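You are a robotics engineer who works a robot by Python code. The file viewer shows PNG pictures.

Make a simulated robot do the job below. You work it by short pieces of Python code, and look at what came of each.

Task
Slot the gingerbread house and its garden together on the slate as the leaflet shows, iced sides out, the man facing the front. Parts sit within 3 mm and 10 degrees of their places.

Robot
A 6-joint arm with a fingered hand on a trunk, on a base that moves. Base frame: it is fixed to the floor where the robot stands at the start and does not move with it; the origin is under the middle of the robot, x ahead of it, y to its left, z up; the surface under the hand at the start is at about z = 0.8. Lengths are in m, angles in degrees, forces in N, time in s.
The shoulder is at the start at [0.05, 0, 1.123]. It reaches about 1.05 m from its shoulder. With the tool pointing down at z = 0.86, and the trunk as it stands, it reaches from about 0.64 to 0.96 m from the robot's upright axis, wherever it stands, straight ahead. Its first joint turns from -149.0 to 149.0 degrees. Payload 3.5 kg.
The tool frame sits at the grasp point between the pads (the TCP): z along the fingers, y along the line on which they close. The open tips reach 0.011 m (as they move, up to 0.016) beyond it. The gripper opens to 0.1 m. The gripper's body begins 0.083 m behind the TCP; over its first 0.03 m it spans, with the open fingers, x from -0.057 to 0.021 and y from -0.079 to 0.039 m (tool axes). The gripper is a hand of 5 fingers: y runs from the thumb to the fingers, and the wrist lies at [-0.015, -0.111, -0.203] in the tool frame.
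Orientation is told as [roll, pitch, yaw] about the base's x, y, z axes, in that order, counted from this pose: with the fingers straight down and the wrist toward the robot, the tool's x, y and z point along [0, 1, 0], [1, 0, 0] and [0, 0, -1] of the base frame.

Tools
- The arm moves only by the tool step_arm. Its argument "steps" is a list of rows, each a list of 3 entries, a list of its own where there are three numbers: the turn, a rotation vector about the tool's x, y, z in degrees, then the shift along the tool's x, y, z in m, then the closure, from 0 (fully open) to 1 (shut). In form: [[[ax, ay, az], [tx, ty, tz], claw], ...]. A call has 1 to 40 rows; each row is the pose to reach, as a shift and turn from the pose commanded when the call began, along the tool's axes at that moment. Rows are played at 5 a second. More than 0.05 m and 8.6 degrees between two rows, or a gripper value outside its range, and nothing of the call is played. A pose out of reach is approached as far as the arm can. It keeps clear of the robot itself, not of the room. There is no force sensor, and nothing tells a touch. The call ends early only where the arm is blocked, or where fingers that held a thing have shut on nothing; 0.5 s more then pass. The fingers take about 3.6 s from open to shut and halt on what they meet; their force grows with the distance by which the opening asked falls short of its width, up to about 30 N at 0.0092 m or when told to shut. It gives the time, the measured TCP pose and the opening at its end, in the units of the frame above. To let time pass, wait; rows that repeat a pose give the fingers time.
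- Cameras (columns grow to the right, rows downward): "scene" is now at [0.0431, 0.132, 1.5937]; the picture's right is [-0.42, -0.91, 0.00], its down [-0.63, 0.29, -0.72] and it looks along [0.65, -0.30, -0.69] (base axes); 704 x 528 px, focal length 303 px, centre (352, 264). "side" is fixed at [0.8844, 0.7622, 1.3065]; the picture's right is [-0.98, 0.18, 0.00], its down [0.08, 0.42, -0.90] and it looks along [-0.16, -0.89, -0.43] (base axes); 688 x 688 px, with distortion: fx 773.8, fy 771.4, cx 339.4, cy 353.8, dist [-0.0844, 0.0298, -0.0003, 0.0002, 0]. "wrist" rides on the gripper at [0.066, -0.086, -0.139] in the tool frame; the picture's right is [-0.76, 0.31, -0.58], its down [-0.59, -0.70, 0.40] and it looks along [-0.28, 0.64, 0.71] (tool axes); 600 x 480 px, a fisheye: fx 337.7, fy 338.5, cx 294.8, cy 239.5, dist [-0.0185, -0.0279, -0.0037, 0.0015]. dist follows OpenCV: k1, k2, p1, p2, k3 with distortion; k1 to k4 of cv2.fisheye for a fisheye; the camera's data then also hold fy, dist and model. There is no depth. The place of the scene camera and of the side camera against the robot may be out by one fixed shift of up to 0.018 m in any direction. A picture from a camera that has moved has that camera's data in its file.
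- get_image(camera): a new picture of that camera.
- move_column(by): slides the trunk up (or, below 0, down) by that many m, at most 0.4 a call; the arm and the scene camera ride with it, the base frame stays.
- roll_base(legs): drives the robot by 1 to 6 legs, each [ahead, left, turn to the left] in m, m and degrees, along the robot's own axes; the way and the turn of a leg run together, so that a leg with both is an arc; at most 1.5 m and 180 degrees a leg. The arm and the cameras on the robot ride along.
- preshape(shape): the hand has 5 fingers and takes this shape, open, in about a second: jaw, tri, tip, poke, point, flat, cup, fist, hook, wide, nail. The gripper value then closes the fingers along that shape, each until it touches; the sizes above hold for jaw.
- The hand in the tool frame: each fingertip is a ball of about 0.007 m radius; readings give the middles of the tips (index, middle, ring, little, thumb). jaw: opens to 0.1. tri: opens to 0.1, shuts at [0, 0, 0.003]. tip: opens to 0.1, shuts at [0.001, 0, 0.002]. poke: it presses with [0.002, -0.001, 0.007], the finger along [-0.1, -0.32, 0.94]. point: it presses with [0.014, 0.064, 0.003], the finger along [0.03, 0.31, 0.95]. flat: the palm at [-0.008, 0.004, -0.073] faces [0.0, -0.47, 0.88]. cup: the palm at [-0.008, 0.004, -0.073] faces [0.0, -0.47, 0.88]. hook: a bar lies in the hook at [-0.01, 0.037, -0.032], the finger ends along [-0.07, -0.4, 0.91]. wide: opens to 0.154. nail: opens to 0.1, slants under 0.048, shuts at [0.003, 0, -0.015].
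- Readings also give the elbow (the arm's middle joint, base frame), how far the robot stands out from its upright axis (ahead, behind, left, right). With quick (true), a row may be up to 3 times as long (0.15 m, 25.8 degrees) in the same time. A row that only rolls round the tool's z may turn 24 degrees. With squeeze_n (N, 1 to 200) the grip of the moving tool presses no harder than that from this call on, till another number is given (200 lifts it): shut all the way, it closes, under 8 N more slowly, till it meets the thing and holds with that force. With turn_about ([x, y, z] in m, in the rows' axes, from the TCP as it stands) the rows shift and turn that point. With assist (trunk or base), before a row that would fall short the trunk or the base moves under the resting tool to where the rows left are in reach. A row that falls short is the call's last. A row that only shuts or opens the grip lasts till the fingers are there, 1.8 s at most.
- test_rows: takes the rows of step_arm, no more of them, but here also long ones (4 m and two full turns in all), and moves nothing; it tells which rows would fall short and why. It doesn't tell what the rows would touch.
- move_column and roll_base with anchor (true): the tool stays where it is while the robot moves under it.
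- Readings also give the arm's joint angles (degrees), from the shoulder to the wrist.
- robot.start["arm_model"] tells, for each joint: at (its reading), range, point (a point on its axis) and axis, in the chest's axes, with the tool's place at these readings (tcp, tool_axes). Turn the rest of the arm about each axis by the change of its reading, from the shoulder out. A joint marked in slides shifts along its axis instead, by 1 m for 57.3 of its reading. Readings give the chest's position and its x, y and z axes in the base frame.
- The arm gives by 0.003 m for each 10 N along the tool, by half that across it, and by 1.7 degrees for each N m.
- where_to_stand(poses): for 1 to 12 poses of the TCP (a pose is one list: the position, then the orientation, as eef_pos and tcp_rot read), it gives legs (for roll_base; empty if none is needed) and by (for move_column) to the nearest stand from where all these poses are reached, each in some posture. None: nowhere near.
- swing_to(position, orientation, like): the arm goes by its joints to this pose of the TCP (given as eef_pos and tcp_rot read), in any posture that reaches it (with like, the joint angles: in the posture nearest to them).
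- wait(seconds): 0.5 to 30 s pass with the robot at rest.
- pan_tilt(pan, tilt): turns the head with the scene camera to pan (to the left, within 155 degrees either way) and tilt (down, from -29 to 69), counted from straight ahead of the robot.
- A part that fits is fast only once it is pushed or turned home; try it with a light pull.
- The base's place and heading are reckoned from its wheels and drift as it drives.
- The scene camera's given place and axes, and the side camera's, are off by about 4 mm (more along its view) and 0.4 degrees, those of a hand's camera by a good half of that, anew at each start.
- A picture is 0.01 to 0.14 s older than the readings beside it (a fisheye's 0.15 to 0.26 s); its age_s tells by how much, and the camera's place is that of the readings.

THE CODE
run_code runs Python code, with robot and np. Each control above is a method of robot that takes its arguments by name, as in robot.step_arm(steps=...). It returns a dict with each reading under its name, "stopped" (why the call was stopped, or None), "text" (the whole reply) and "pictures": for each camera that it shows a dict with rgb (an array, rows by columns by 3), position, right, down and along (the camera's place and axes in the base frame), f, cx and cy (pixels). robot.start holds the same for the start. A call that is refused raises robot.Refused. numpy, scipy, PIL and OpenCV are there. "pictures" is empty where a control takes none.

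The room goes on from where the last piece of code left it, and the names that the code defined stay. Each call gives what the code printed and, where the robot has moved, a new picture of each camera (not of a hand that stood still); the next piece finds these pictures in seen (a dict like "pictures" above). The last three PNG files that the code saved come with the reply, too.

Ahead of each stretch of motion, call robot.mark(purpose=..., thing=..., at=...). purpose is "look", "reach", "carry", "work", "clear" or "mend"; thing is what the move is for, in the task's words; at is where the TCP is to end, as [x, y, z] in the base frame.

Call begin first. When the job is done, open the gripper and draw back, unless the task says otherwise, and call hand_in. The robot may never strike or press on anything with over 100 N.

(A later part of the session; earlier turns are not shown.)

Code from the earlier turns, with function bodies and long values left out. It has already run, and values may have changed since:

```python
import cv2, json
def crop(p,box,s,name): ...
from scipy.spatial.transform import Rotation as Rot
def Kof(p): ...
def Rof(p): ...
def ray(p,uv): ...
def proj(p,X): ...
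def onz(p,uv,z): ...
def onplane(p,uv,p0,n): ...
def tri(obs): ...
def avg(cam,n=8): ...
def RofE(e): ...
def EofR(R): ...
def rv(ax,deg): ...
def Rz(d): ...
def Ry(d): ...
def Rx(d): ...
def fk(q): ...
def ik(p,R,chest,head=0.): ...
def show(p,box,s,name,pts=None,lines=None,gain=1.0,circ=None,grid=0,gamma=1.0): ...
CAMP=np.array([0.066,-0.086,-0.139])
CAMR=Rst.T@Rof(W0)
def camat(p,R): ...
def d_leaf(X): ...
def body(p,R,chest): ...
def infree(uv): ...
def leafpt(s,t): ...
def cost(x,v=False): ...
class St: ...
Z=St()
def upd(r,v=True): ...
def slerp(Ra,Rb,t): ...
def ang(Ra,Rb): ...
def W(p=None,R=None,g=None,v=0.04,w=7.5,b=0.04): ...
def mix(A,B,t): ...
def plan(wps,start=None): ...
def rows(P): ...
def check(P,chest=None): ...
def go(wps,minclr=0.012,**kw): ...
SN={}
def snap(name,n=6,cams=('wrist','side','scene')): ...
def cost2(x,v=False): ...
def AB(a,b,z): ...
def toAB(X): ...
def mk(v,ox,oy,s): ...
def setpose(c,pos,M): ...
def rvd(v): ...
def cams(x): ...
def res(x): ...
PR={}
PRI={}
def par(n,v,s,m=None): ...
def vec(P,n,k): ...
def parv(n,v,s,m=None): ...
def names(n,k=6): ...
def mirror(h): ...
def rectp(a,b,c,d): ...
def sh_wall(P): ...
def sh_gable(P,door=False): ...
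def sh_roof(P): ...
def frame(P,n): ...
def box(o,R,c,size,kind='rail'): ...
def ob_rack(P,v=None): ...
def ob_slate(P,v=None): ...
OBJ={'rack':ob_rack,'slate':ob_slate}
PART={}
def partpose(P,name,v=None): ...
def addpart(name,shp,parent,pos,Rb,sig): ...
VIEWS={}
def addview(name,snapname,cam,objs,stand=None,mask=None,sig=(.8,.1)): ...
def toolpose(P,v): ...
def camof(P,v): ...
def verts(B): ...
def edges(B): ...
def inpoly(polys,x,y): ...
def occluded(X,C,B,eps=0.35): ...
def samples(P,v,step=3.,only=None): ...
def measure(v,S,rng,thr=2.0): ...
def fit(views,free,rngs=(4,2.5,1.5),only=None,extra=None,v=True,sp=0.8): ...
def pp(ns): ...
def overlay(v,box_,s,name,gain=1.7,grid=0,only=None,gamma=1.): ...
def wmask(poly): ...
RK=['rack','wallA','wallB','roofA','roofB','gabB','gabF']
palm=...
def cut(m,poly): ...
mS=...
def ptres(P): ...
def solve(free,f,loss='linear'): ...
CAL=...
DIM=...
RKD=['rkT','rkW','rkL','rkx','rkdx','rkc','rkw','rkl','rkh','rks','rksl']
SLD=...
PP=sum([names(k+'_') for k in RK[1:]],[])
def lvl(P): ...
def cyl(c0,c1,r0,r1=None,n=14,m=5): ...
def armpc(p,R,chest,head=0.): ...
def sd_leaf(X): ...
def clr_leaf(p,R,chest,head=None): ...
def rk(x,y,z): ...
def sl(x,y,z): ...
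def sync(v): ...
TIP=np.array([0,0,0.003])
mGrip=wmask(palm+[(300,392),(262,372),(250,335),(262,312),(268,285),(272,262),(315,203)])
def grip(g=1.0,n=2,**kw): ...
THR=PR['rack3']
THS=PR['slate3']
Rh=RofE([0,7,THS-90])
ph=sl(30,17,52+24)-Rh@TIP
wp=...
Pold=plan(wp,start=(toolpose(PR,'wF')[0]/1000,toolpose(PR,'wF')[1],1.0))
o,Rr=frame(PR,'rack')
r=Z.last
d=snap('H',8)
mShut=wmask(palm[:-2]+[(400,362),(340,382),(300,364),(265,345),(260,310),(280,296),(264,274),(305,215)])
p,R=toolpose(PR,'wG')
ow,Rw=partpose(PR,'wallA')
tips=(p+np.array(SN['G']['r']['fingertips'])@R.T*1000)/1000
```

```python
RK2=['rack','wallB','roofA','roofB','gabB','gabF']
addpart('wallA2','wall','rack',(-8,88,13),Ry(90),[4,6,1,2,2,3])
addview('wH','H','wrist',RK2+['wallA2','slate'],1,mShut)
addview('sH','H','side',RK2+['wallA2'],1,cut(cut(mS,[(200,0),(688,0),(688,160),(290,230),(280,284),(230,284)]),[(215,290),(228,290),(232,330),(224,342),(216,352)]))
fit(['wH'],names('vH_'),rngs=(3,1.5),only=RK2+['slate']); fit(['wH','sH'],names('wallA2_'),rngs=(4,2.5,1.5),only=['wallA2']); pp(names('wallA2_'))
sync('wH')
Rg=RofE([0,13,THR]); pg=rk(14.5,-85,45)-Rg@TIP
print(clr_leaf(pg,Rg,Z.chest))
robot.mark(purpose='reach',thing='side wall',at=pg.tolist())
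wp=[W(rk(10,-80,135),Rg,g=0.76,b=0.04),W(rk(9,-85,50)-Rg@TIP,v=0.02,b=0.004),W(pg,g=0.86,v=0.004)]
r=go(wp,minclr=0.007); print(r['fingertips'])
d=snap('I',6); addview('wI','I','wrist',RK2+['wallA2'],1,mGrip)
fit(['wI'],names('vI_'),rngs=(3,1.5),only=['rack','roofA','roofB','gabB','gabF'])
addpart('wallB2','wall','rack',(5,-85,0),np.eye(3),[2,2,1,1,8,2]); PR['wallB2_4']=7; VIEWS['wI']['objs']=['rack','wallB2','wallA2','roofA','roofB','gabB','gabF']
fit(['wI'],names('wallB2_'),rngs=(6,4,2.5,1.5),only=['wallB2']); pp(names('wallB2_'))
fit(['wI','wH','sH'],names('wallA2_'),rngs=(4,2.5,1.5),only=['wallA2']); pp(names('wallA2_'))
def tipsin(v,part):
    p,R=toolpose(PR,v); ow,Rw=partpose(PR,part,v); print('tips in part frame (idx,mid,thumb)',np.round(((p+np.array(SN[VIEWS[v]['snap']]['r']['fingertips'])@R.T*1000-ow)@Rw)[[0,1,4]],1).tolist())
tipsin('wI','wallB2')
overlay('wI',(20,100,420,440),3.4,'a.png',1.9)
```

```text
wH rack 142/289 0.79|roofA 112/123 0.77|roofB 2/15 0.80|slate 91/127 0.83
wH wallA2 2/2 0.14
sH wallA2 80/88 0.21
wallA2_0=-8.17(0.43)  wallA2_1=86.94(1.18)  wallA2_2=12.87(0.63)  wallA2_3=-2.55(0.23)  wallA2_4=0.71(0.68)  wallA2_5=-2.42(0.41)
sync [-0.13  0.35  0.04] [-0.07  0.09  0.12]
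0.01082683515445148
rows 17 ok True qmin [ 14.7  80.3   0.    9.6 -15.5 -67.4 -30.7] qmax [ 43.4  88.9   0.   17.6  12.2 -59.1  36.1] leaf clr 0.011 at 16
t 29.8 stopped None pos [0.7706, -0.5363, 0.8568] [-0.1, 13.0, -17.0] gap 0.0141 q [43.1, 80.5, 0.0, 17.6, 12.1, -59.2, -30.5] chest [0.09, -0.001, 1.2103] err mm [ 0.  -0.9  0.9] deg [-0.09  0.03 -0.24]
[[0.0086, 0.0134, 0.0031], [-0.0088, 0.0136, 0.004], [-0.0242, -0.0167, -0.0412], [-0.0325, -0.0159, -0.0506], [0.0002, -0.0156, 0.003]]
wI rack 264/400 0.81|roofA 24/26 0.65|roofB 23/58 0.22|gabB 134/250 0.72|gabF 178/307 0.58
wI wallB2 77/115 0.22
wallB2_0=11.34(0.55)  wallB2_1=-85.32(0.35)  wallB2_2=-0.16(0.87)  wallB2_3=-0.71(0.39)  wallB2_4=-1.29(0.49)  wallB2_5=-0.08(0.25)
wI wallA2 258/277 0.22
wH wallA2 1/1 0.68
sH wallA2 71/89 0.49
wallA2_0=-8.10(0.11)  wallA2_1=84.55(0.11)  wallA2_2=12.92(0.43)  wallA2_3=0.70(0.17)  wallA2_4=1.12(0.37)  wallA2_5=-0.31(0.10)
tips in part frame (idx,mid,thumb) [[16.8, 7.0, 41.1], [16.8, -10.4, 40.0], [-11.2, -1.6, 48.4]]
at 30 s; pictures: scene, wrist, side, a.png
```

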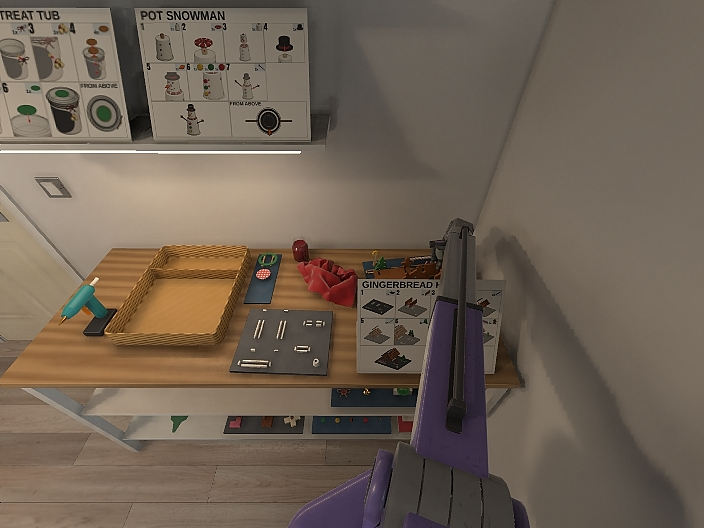

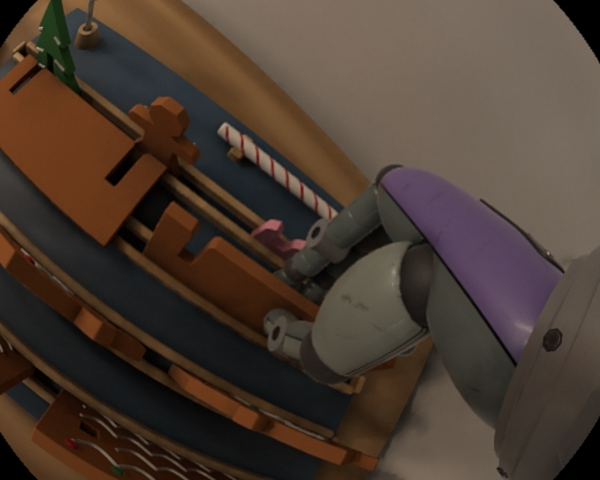

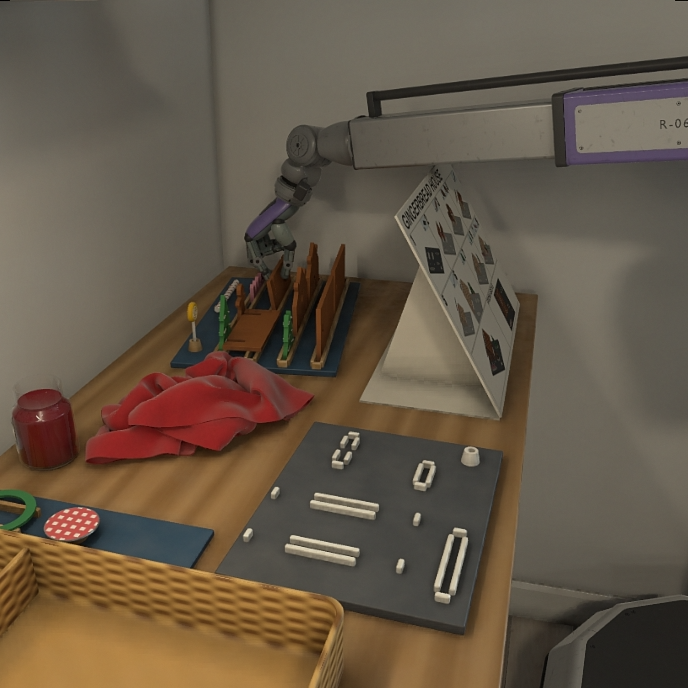

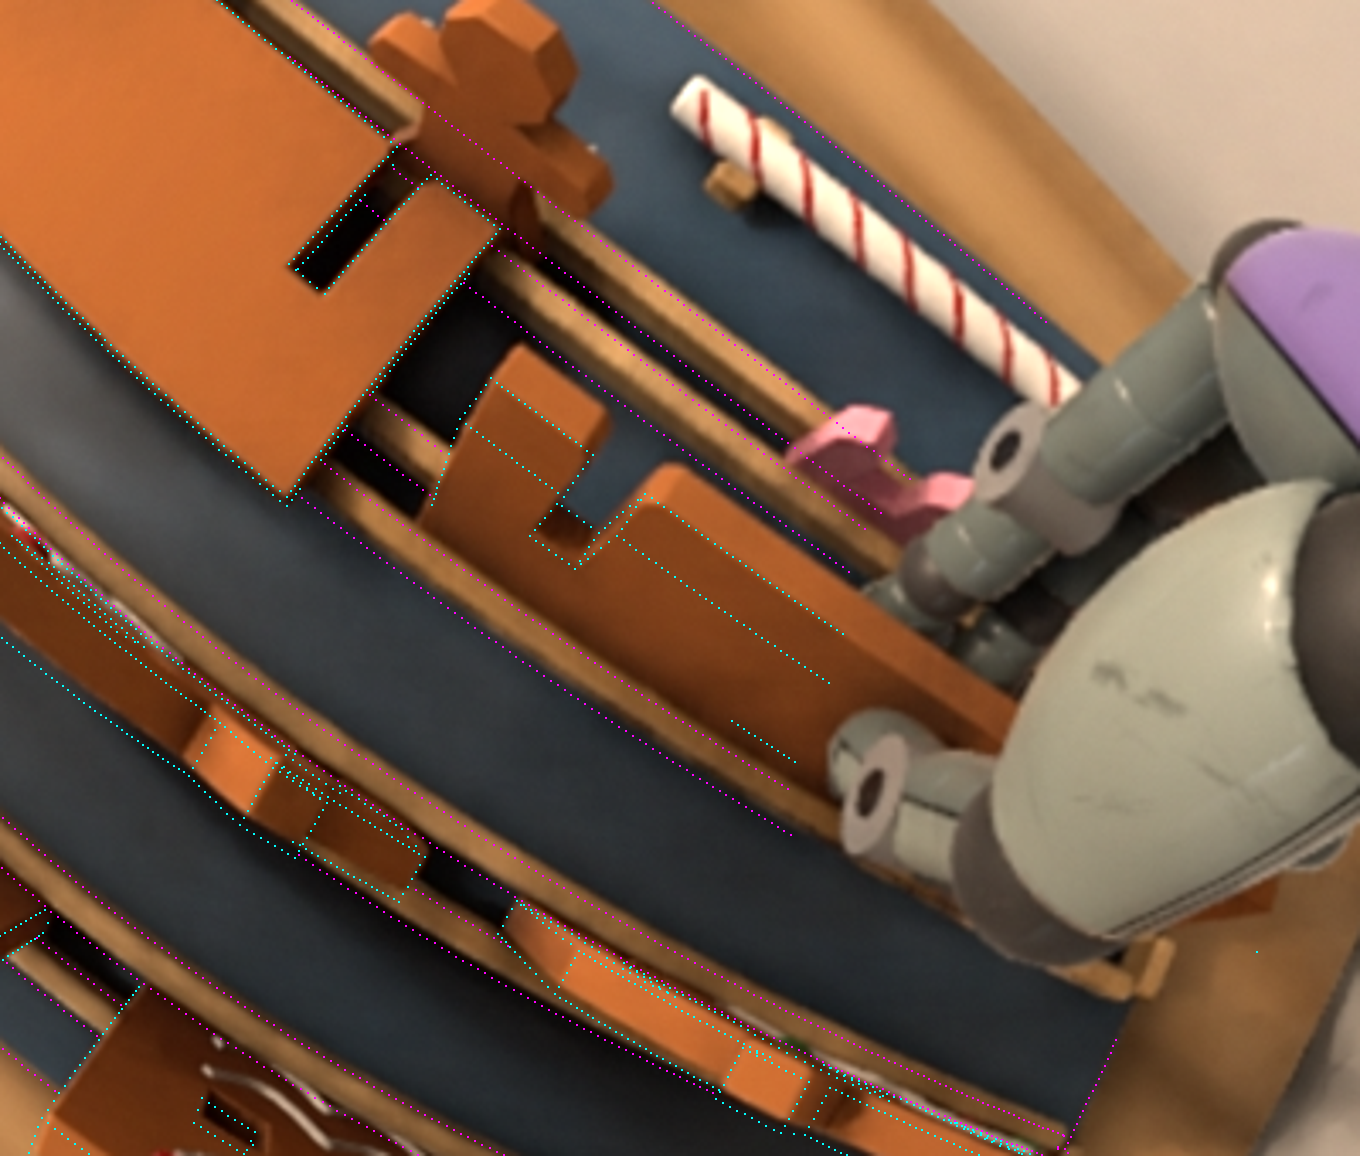

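```python
def gradmaps(v):
    V=VIEWS[v]
    if 'G' not in V:
        im=cv2.GaussianBlur(V['im'],(0,0),0.7); V['G']=np.concatenate([cv2.Sobel(im,cv2.CV_32F,1,0,ksize=1)/2,cv2.Sobel(im,cv2.CV_32F,0,1,ksize=1)/2],2)
    return V['G']
def coarse(views,free,sig,only=None,N=1500,its=6,seed=0):
    rg=np.random.default_rng(seed); sig=np.array(sig,float); D=[]
    for w in views:
        S=samples(PR,w,step=5,only=only)
        if not S: continue
        def U(P): 
            Y=[]
            for o,d in S.items(): X=verts(OBJ[o](P,w)); Y.append(X[d['I']]+(X[d['J']]-X[d['I']])*d['T'][:,None]+d['D'])
            return proj(camof(P,w),np.concatenate(Y)/1000)
        u=U(PR); n=np.concatenate([d['n'] for d in S.values()]); J=np.array([((U({**PR,k:PR[k]+.01})-u)*n).sum(1)/.01 for k in free])
        s=np.arange(-40,40.01,.5); Q=(u[:,None]+n[:,None]*s[None,:,None]).astype(np.float32); G=gradmaps(w)
        g=np.linalg.norm(cv2.remap(G[...,:3].copy(),Q[...,0],Q[...,1],cv2.INTER_LINEAR)*n[:,0,None,None]+cv2.remap(G[...,3:].copy(),Q[...,0],Q[...,1],cv2.INTER_LINEAR)*n[:,1,None,None],axis=2)
        D.append((J,g/(g+5)))
    J=np.concatenate([d[0] for d in D],1); g=np.concatenate([d[1] for d in D]); ar=np.arange(len(g))
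    def score(X): return g[ar,np.clip(np.round((X@J+40)*2).astype(int),0,160)].mean(1)-0.004*((X/sig)**2).sum(1)
    X=rg.normal(size=(N*3,len(free)))*sig; X[0]=0
    L=np.linalg.cholesky(np.linalg.inv(J@J.T/J.shape[1]+np.diag(4/sig**2)))
    for it in range(its):
        sc=score(X); B=X[np.argsort(-sc)[:max(5,60>>it)]]; X=np.r_[B,B[rg.integers(len(B),size=N)]+rg.normal(size=(N,len(free)))@L.T*1.2*0.7**it]
    sc=score(X); x=X[sc.argmax()]
    for k,dx in zip(free,x): PR[k]+=dx
    print('coarse %.2f -> %.2f'%(score(np.zeros((1,len(free))))[0],sc.max()),np.round(x,1))
def locate(v,only,v_=True):
    ns=names('v'+VIEWS[v]['snap']+'_')
    for n,s in zip(ns,[2]*3+[.15]*3): PRI[n]=(0,s)
    coarse([v],ns[:3],[2.5]*3,only); fit([v],ns,rngs=(2,1.5,1.2),only=only,v=v_); pp(ns)
def locpart(views,name,sig,rngs=(2.5,1.5,1.2),cs=True):
    ns=names(name+'_'); k=[i for i in range(6) if sig[i]>0.3]
    if cs: coarse(views,[ns[i] for i in k],[sig[i] for i in k],[name])
    fit(views,ns,rngs=rngs,only=[name]); pp(ns)
FIX=['rack','roofA','roofB','gabB','gabF','slate']
for n in names('vH_')+names('vI_'): PR[n]=0
locate('wH',FIX); locate('wI',FIX)
addpart('wallB2','wall','rack',(5,-85,0),np.eye(3),[1,2,.5,.3,8,1]); PR['wallB2_4']=7
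locpart(['wI'],'wallB2',[1,1,0,0,4,.5]); locpart(['wI','sH'],'wallA2',[2,2,0,0,0,1]); tipsin('wI','wallB2')
overlay('wI',(20,100,420,440),3.4,'a.png',1.9); overlay('wH',(0,170,460,480),3,'b.png',1.9)
a=SN['I']['scene']['rgb'];b=SN['E']['scene']['rgb']
print(cv2.phaseCorrelate(b[230:400,60:300].mean(2),a[230:400,60:300].mean(2)), cv2.phaseCorrelate(SN['E']['side']['rgb'][340:385,270:350].mean(2),SN['I']['side']['rgb'][340:385,270:350].mean(2)))
print(np.abs(SN['E']['side']['rgb'][340:385,270:350]-SN['I']['side']['rgb'][340:385,270:350]).max(),np.abs(SN['A']['side']['rgb'][230:420,400:520]-SN['I']['side']['rgb'][230:420,400:520]).max())
```

```text
coarse 0.45 -> 0.49 [-1.3 -4.4  4.9]
wH rack 152/311 0.51|roofA 90/120 0.50|roofB 4/17 0.71|slate 83/123 0.59
vH_0=-2.20(0.38)  vH_1=-5.33(0.48)  vH_2=3.94(0.61)  vH_3=-0.10(0.13)  vH_4=0.05(0.11)  vH_5=0.07(0.05)
coarse 0.39 -> 0.66 [-1.8  0.8 -0.8]
wI rack 377/408 0.24|roofA 26/27 0.35|roofB 54/60 0.17|gabB 236/256 0.31|gabF 273/305 0.28
vI_0=-1.66(0.04)  vI_1=0.81(0.06)  vI_2=-0.63(0.10)  vI_3=0.11(0.05)  vI_4=0.13(0.03)  vI_5=0.06(0.02)
coarse 0.33 -> 0.69 [-0.3  0.3  3.3  0.1]
wI wallB2 122/130 0.14
wallB2_0=5.11(0.50)  wallB2_1=-84.57(0.19)  wallB2_2=0.12(0.44)  wallB2_3=0.10(0.23)  wallB2_4=9.85(0.49)  wallB2_5=0.06(0.19)
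coarse 0.73 -> 0.75 [-0.4  0.4 -0.1]
wI wallA2 229/277 0.19
sH wallA2 75/94 0.33
wallA2_0=-9.07(0.12)  wallA2_1=84.57(0.11)  wallA2_2=13.76(0.46)  wallA2_3=0.76(0.20)  wallA2_4=1.10(0.38)  wallA2_5=-0.53(0.10)
tips in part frame (idx,mid,thumb) [[13.3, 6.7, 44.3], [13.4, -10.7, 43.4], [-15.7, -1.6, 46.1]]
((-0.09639921661353412, 0.030925767426225548), 1.0039123374444467) ((-0.07174856154689735, 0.37063596099940455), 0.9772694985071818)
31.066668 22.099998
at 30 s; pictures: a.png, b.png
```

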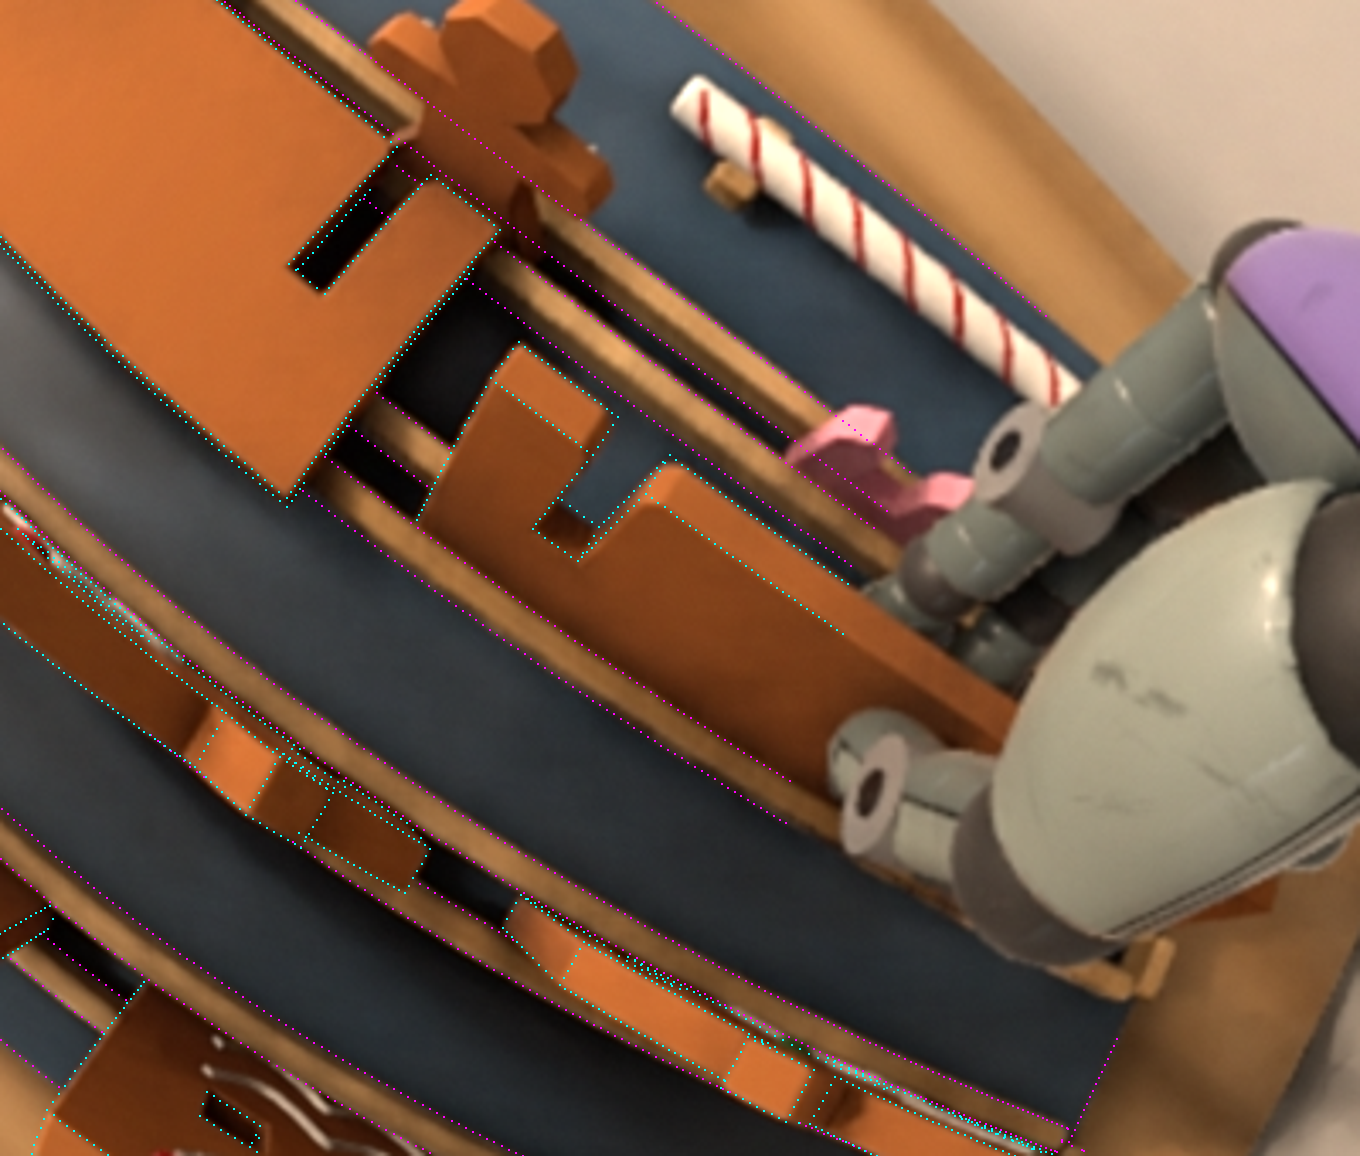

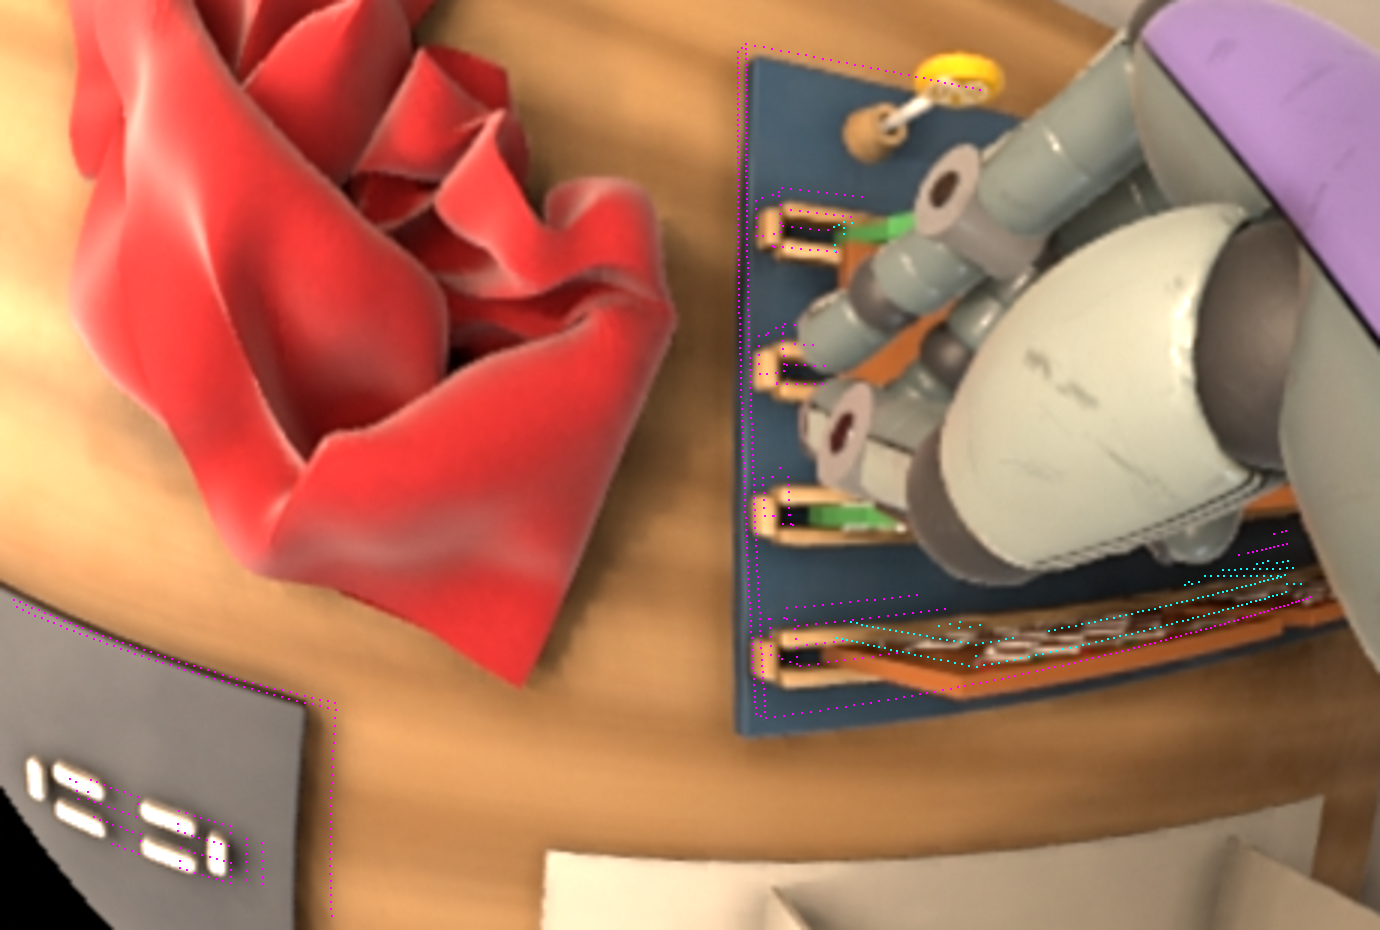

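```python
V=VIEWS['wH']; Rc=Rof(V['c'])@CAMR.T; V['tR']=Rc; V['tp']=(V['c']['position']-Rc@CAMP)*1000
for n in names('vH_'): PR[n]=0
locate('wH',FIX)
sync('wI')
r=grip(1.0,2,squeeze_n=8)
d=snap('J',6); addview('wJ','J','wrist',VIEWS['wI']['objs'],1,mShut)
locate('wJ',FIX); locpart(['wJ'],'wallB2',[1,1,0,0,2,.5]); tipsin('wJ','wallB2')
overlay('wJ',(120,180,400,400),4.5,'a.png',1.9)
```

```text
coarse 0.45 -> 0.49 [-2.4 -6.   4.5]
wH rack 159/310 0.51|roofA 88/117 0.43|roofB 3/17 0.61|slate 83/123 0.61
vH_0=-2.30(0.39)  vH_1=-5.55(0.49)  vH_2=4.41(0.65)  vH_3=-0.11(0.13)  vH_4=0.05(0.11)  vH_5=0.01(0.05)
sync [-2.09 -0.95 -0.32] [-0.01  0.2  -0.09]
t 31.9 stopped None pos [0.7702, -0.5362, 0.8567] [0.0, 13.0, -16.8] gap 0.0079 q [43.1, 80.4, 0.0, 17.6, 12.1, -59.2, -30.6] chest [0.0899, -0.001, 1.2103] err mm [1.7 0.2 1.2] deg [ 0.01 -0.2   0.03]
[[0.0076, 0.0095, 0.0016], [-0.0083, 0.0058, 0.0041], [-0.0224, -0.0191, -0.0501], [-0.031, -0.0177, -0.0607], [0.0003, -0.0115, 0.0033]]
coarse 0.49 -> 0.66 [-1.   0.7 -0.1]
wJ rack 417/448 0.25|roofA 27/27 0.25|roofB 53/60 0.18|gabB 236/256 0.33|gabF 270/304 0.29
vJ_0=-1.18(0.04)  vJ_1=0.76(0.06)  vJ_2=-0.43(0.09)  vJ_3=0.06(0.05)  vJ_4=0.06(0.03)  vJ_5=-0.11(0.02)
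coarse 0.68 -> 0.71 [ 0.   0.  -0.6  0. ]
wJ wallB2 128/139 0.14
wallB2_0=5.13(0.49)  wallB2_1=-84.64(0.19)  wallB2_2=0.14(0.39)  wallB2_3=0.08(0.22)  wallB2_4=9.37(0.50)  wallB2_5=-0.00(0.14)
tips in part frame (idx,mid,thumb) [[9.9, 5.9, 46.1], [6.0, -10.0, 43.9], [-11.1, -1.3, 45.8]]
at 32 s; pictures: scene, wrist, side, a.png
```

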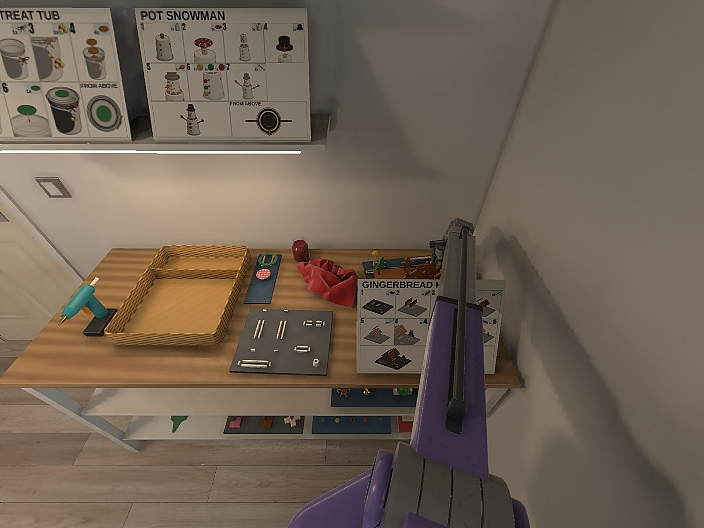

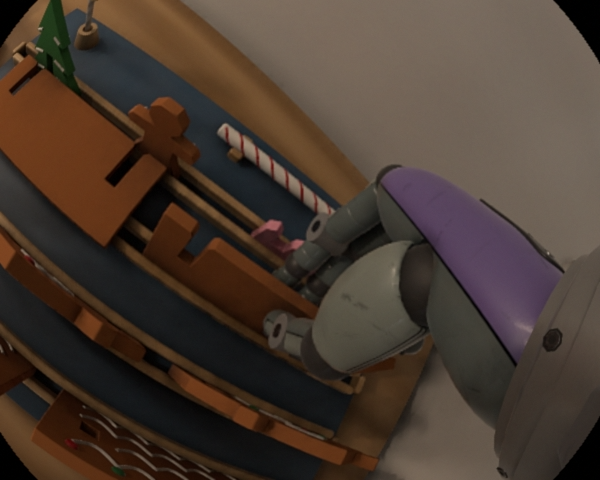

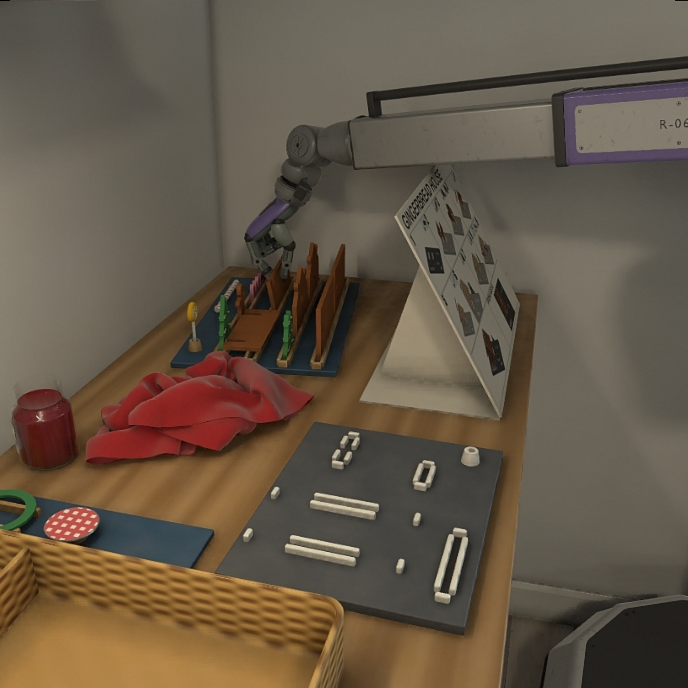

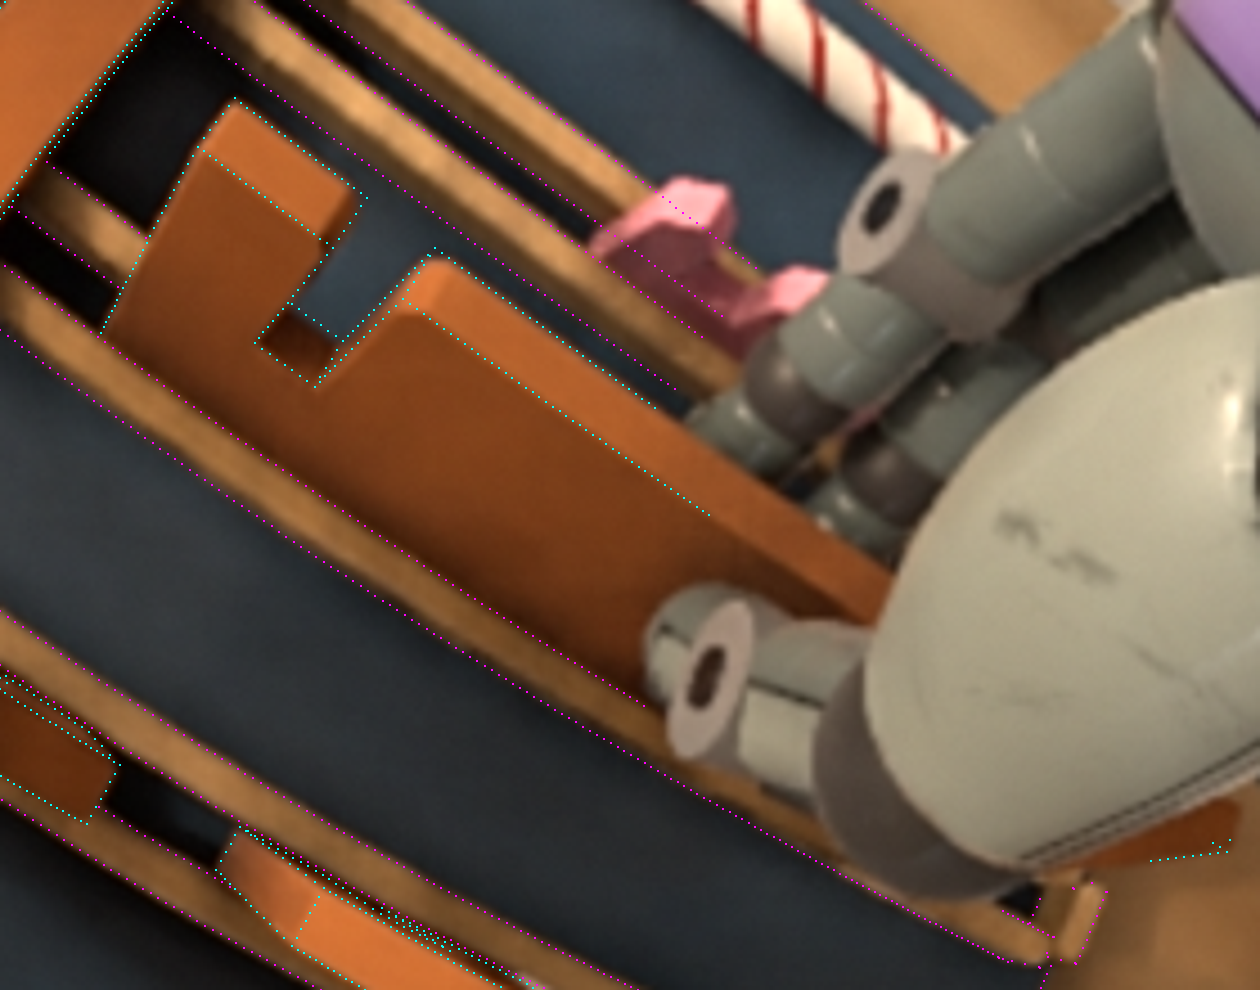

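```python
del VIEWS['wH']
def attach(name,src_name,v,sig=(1.5,1.5,1.5,3,3,3)):
    p,R=toolpose(PR,v); o,Rw=partpose(PR,src_name,v); addpart(name,PART[src_name][0],'tool',R.T@(o-p),R.T@Rw,sig)
def partpose(P,name,v=None):
    shp,parent,Rb=PART[name][:3]; y=vec(P,name+'_',6)
    if parent=='tool':
        o,R=toolpose(P,v); M=rvd(y[3:]); c=np.array([0,0,3.]); b=HELD0[name]
        return o+R@(c+M@(b-c)+y[:3]),R@M@Rb
    o,R=(np.zeros(3),np.eye(3)) if parent=='none' else frame(P,parent)
    return o+R@y[:3],R@rvd(y[3:])@Rb
HELD0={}
def attach(name,src_name,v,sig=(1.5,1.,1.5,4,3,3)):
    p,R=toolpose(PR,v); o,Rw=partpose(PR,src_name,v); HELD0[name]=R.T@(o-p); addpart(name,PART[src_name][0],'tool',(0,0,0),R.T@Rw,sig)
def inhand(name,v):
    p,R=toolpose(PR,v); o,Rw=partpose(PR,name,v); print('pinch point in part',np.round(Rw.T@(p+R@[0,0,3]-o),2),'normal in tool',np.round(np.degrees(np.arcsin(np.clip(R.T@Rw[:,0],-1,1))),1),'e in tool',np.round(np.degrees(np.arcsin(np.clip(R.T@Rw[:,1],-1,1))),1))
attach('hB','wallB2','wJ'); inhand('hB','wJ')
robot.mark(purpose='carry',thing='side wall',at=sl(30,17,48).tolist())
go([W(Z.p+[0,0,0.006],v=0.003)],minclr=0.005)
def look(name,objs,mask=None,w=0.5,n=6):
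    if w: r=robot.wait(seconds=w); upd(r,False)
    print('gap',Z.last['finger_gap'],[Z.last['fingertips'][i] for i in (0,1,4)])
    snap(name,n); addview('w'+name,name,'wrist',objs,None,mShut if mask is None else mask); locate('w'+name,FIX)
OB=['rack','hB','wallA2','roofA','roofB','gabB','gabF']
look('K',OB); locpart(['wK'],'hB',[1,1,1.5,3,1,3]); inhand('hB','wK'); tipsin('wK','hB')
overlay('wK',(120,180,400,400),4.5,'a.png',1.9)
```

```text
pinch point in part [ 0.35 -1.67 45.32] normal in tool [ 0.1 86.3 -3.7] e in tool [89.8 -0.2 -0.1]
rows 4 ok True qmin [ 43.2  80.4   0.   17.5  11.9 -59.7 -30.5] qmax [ 43.2  80.8   0.   17.6  11.9 -59.3 -30.4] leaf clr 0.011 at 0
t 32.9 stopped None pos [0.7705, -0.5338, 0.8599] [0.0, 13.0, -16.8] gap 0.0078 q [43.0, 80.8, 0.0, 17.5, 12.0, -59.5, -30.4] chest [0.0902, -0.0009, 1.2103] err mm [ 2.   2.6 -1.6] deg [ 0.01 -0.2   0.03]
gap 0.0078 [[0.0076, 0.0095, 0.0016], [-0.0082, 0.0074, 0.0046], [0.0003, -0.0115, 0.0033]]
coarse 0.62 -> 0.66 [-0.6 -0.6  0.1]
wK rack 409/457 0.22|roofA 28/29 0.31|roofB 55/59 0.16|gabB 242/255 0.30|gabF 261/294 0.27
vK_0=-0.78(0.04)  vK_1=-0.61(0.06)  vK_2=-0.04(0.10)  vK_3=0.02(0.05)  vK_4=0.05(0.03)  vK_5=-0.10(0.02)
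coarse 0.45 -> 0.67 [ 0.3  0.1  0.9  1.  -1.8  0.1]
wK hB 145/152 0.13
hB_0=0.56(0.07)  hB_1=0.16(0.24)  hB_2=0.17(0.48)  hB_3=0.87(0.65)  hB_4=-3.25(0.27)  hB_5=0.29(0.20)
pinch point in part [ 0.2  -2.23 45.47] normal in tool [ 0.  87.2 -2.8] e in tool [86.8  0.1  3.2]
tips in part frame (idx,mid,thumb) [[9.8, 5.3, 46.8], [7.5, -10.3, 43.0], [-11.3, -1.9, 45.8]]
at 33 s; pictures: scene, wrist, side, a.png
```

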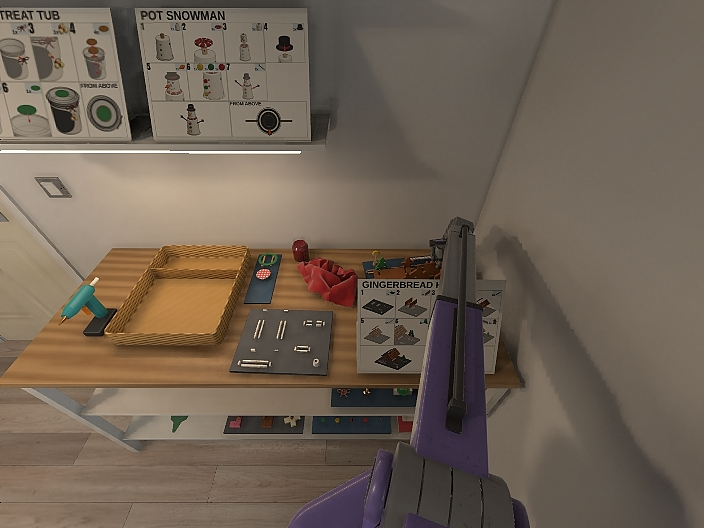

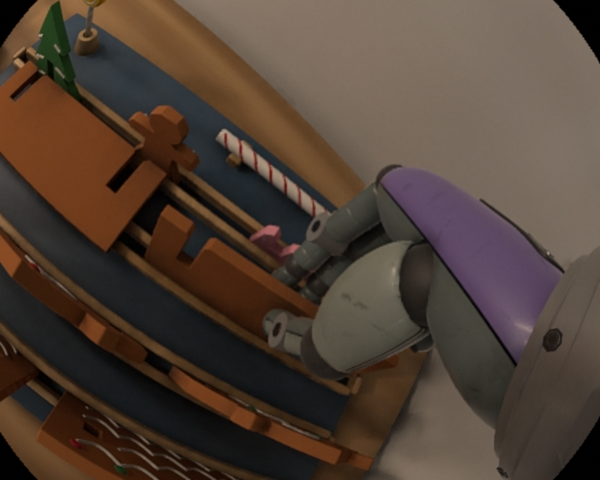

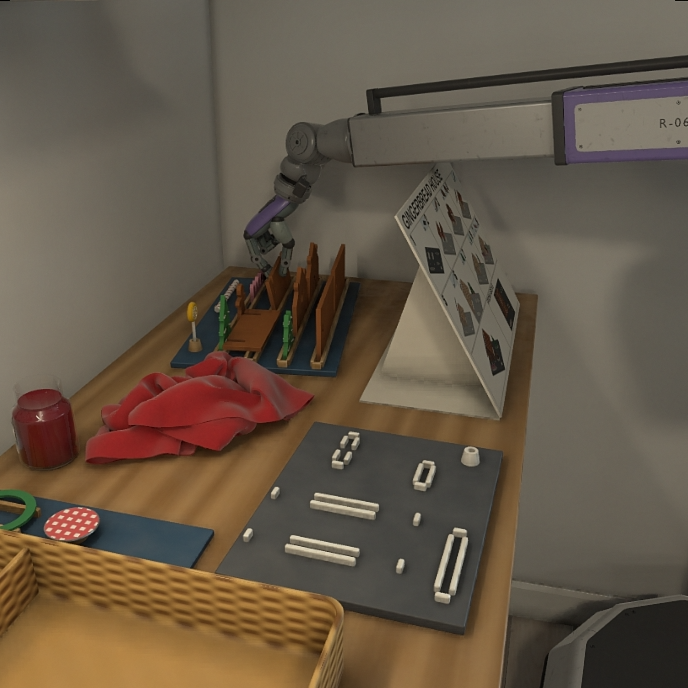

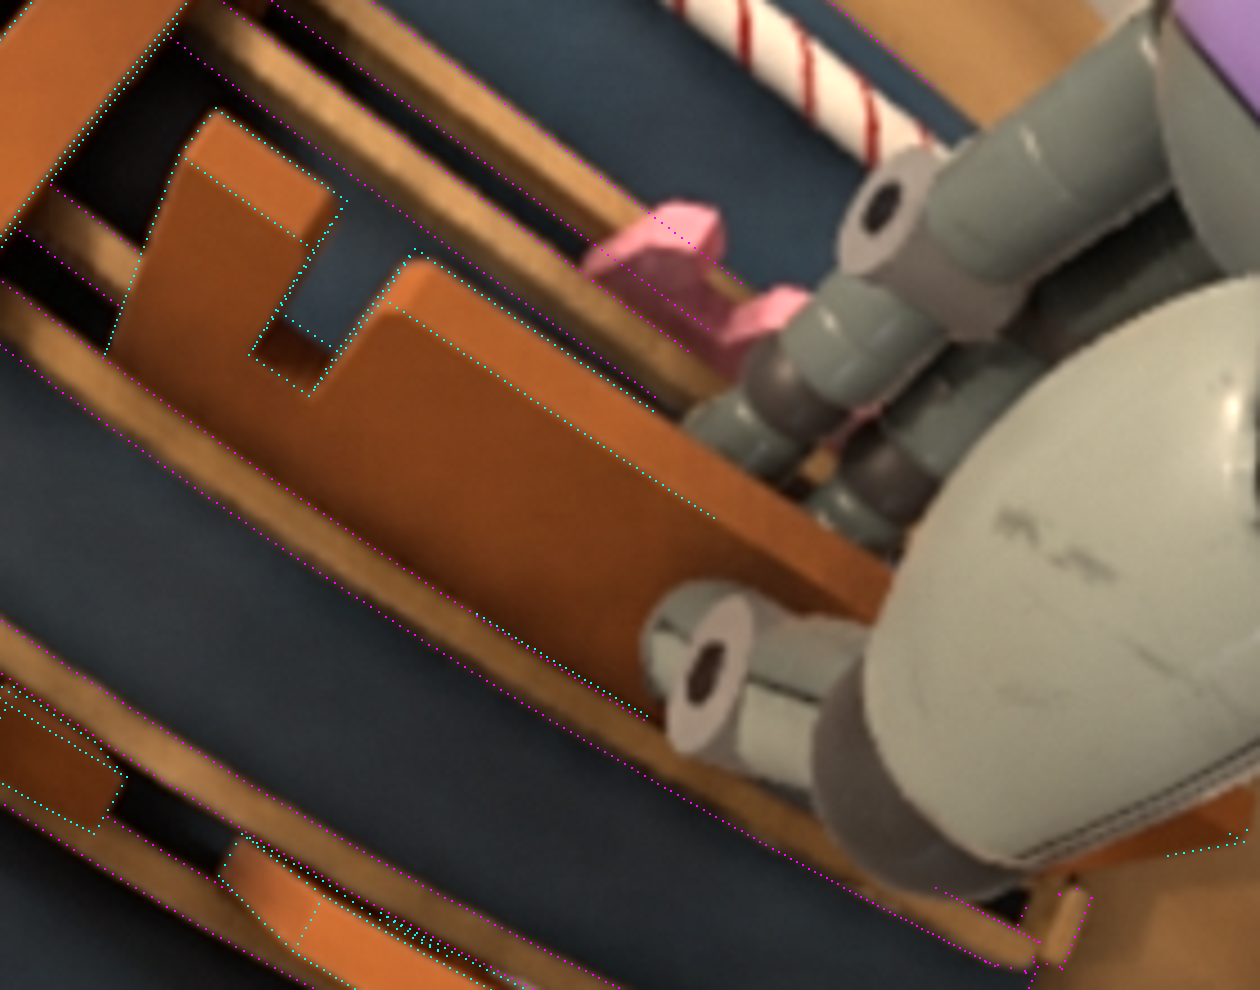

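```python
def heldrel(name,v):
    p,R=toolpose(PR,v); o,Rw=partpose(PR,name,v); return R.T@(o-p)/1000,R.T@Rw
def toolfor(rel,o,Rw):
    R=Rw@rel[1].T; return np.asarray(o)-R@rel[0],R
def where(name,v,fr):
    o,R=frame(PR,fr); ow,Rw=partpose(PR,name,v); M=R.T@Rw; print(name,'in',fr,np.round(R.T@(ow-o),2),'yaw,pitch,roll',np.round(Rot.from_matrix(M).as_euler('ZYX',degrees=True),2)); return R.T@(ow-o),M
sync('wK'); x,M=where('hB','wK','rack'); rel=heldrel('hB','wK')
p1,R1=toolfor(rel,rk(5,x[1],16),Rz(THR)@Ry(4))
go([W(p1,R1,v=0.004,w=2)],minclr=0.008)
look('L',OB,w=1.0); locpart(['wL'],'hB',[1,1,1.5,4,3,1]); inhand('hB','wL'); where('hB','wL','rack')
overlay('wL',(120,180,400,400),4.5,'a.png',1.9)
```

```text
sync [ 1.44  1.48 -0.92] [-0.   -0.1  -0.03]
hB in rack [  5.44 -84.98   5.  ] yaw,pitch,roll [-0.09 10.24 -3.2 ]
rows 6 ok True qmin [ 43.2  80.6   0.   16.4  12.3 -59.3 -34.5] qmax [ 45.1  80.7   0.   17.4  19.5 -56.2 -30.5] leaf clr 0.012 at 5
t 35.1 stopped None pos [0.764, -0.5384, 0.874] [3.0, 6.8, -16.6] gap 0.006 q [45.1, 80.8, 0.0, 16.4, 19.6, -56.2, -34.8] chest [0.09, -0.0011, 1.2103] err mm [ 0.3 -2.6  1.7] deg [-0.19  0.01  0.04]
gap 0.0063 [[0.008, 0.0098, 0.003], [-0.0088, 0.005, 0.0045], [-0.0002, -0.0094, 0.0037]]
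coarse 0.52 -> 0.60 [-0.8  0.3 -0.2]
wL rack 377/454 0.25|roofA 25/27 0.13|roofB 66/67 0.19|gabB 239/253 0.28|gabF 262/290 0.22
vL_0=-0.92(0.03)  vL_1=0.16(0.06)  vL_2=-0.05(0.10)  vL_3=0.09(0.05)  vL_4=-0.03(0.03)  vL_5=-0.10(0.02)
coarse 0.17 -> 0.32 [-0.8  0.   0.2  4.3  2.4 -0.1]
wL hB 80/189 0.26
hB_0=-0.33(0.15)  hB_1=0.38(0.57)  hB_2=-0.45(0.98)  hB_3=5.40(0.31)  hB_4=-0.57(0.45)  hB_5=-0.71(0.28)
pinch point in part [-0.   -1.32 44.86] normal in tool [ 0.9 88.1  1.7] e in tool [89.  -0.9  0.4]
hB in rack [  1.73 -85.59  17.9 ] yaw,pitch,roll [1.11 8.37 2.72]
at 36 s; pictures: scene, wrist, side, a.png
```

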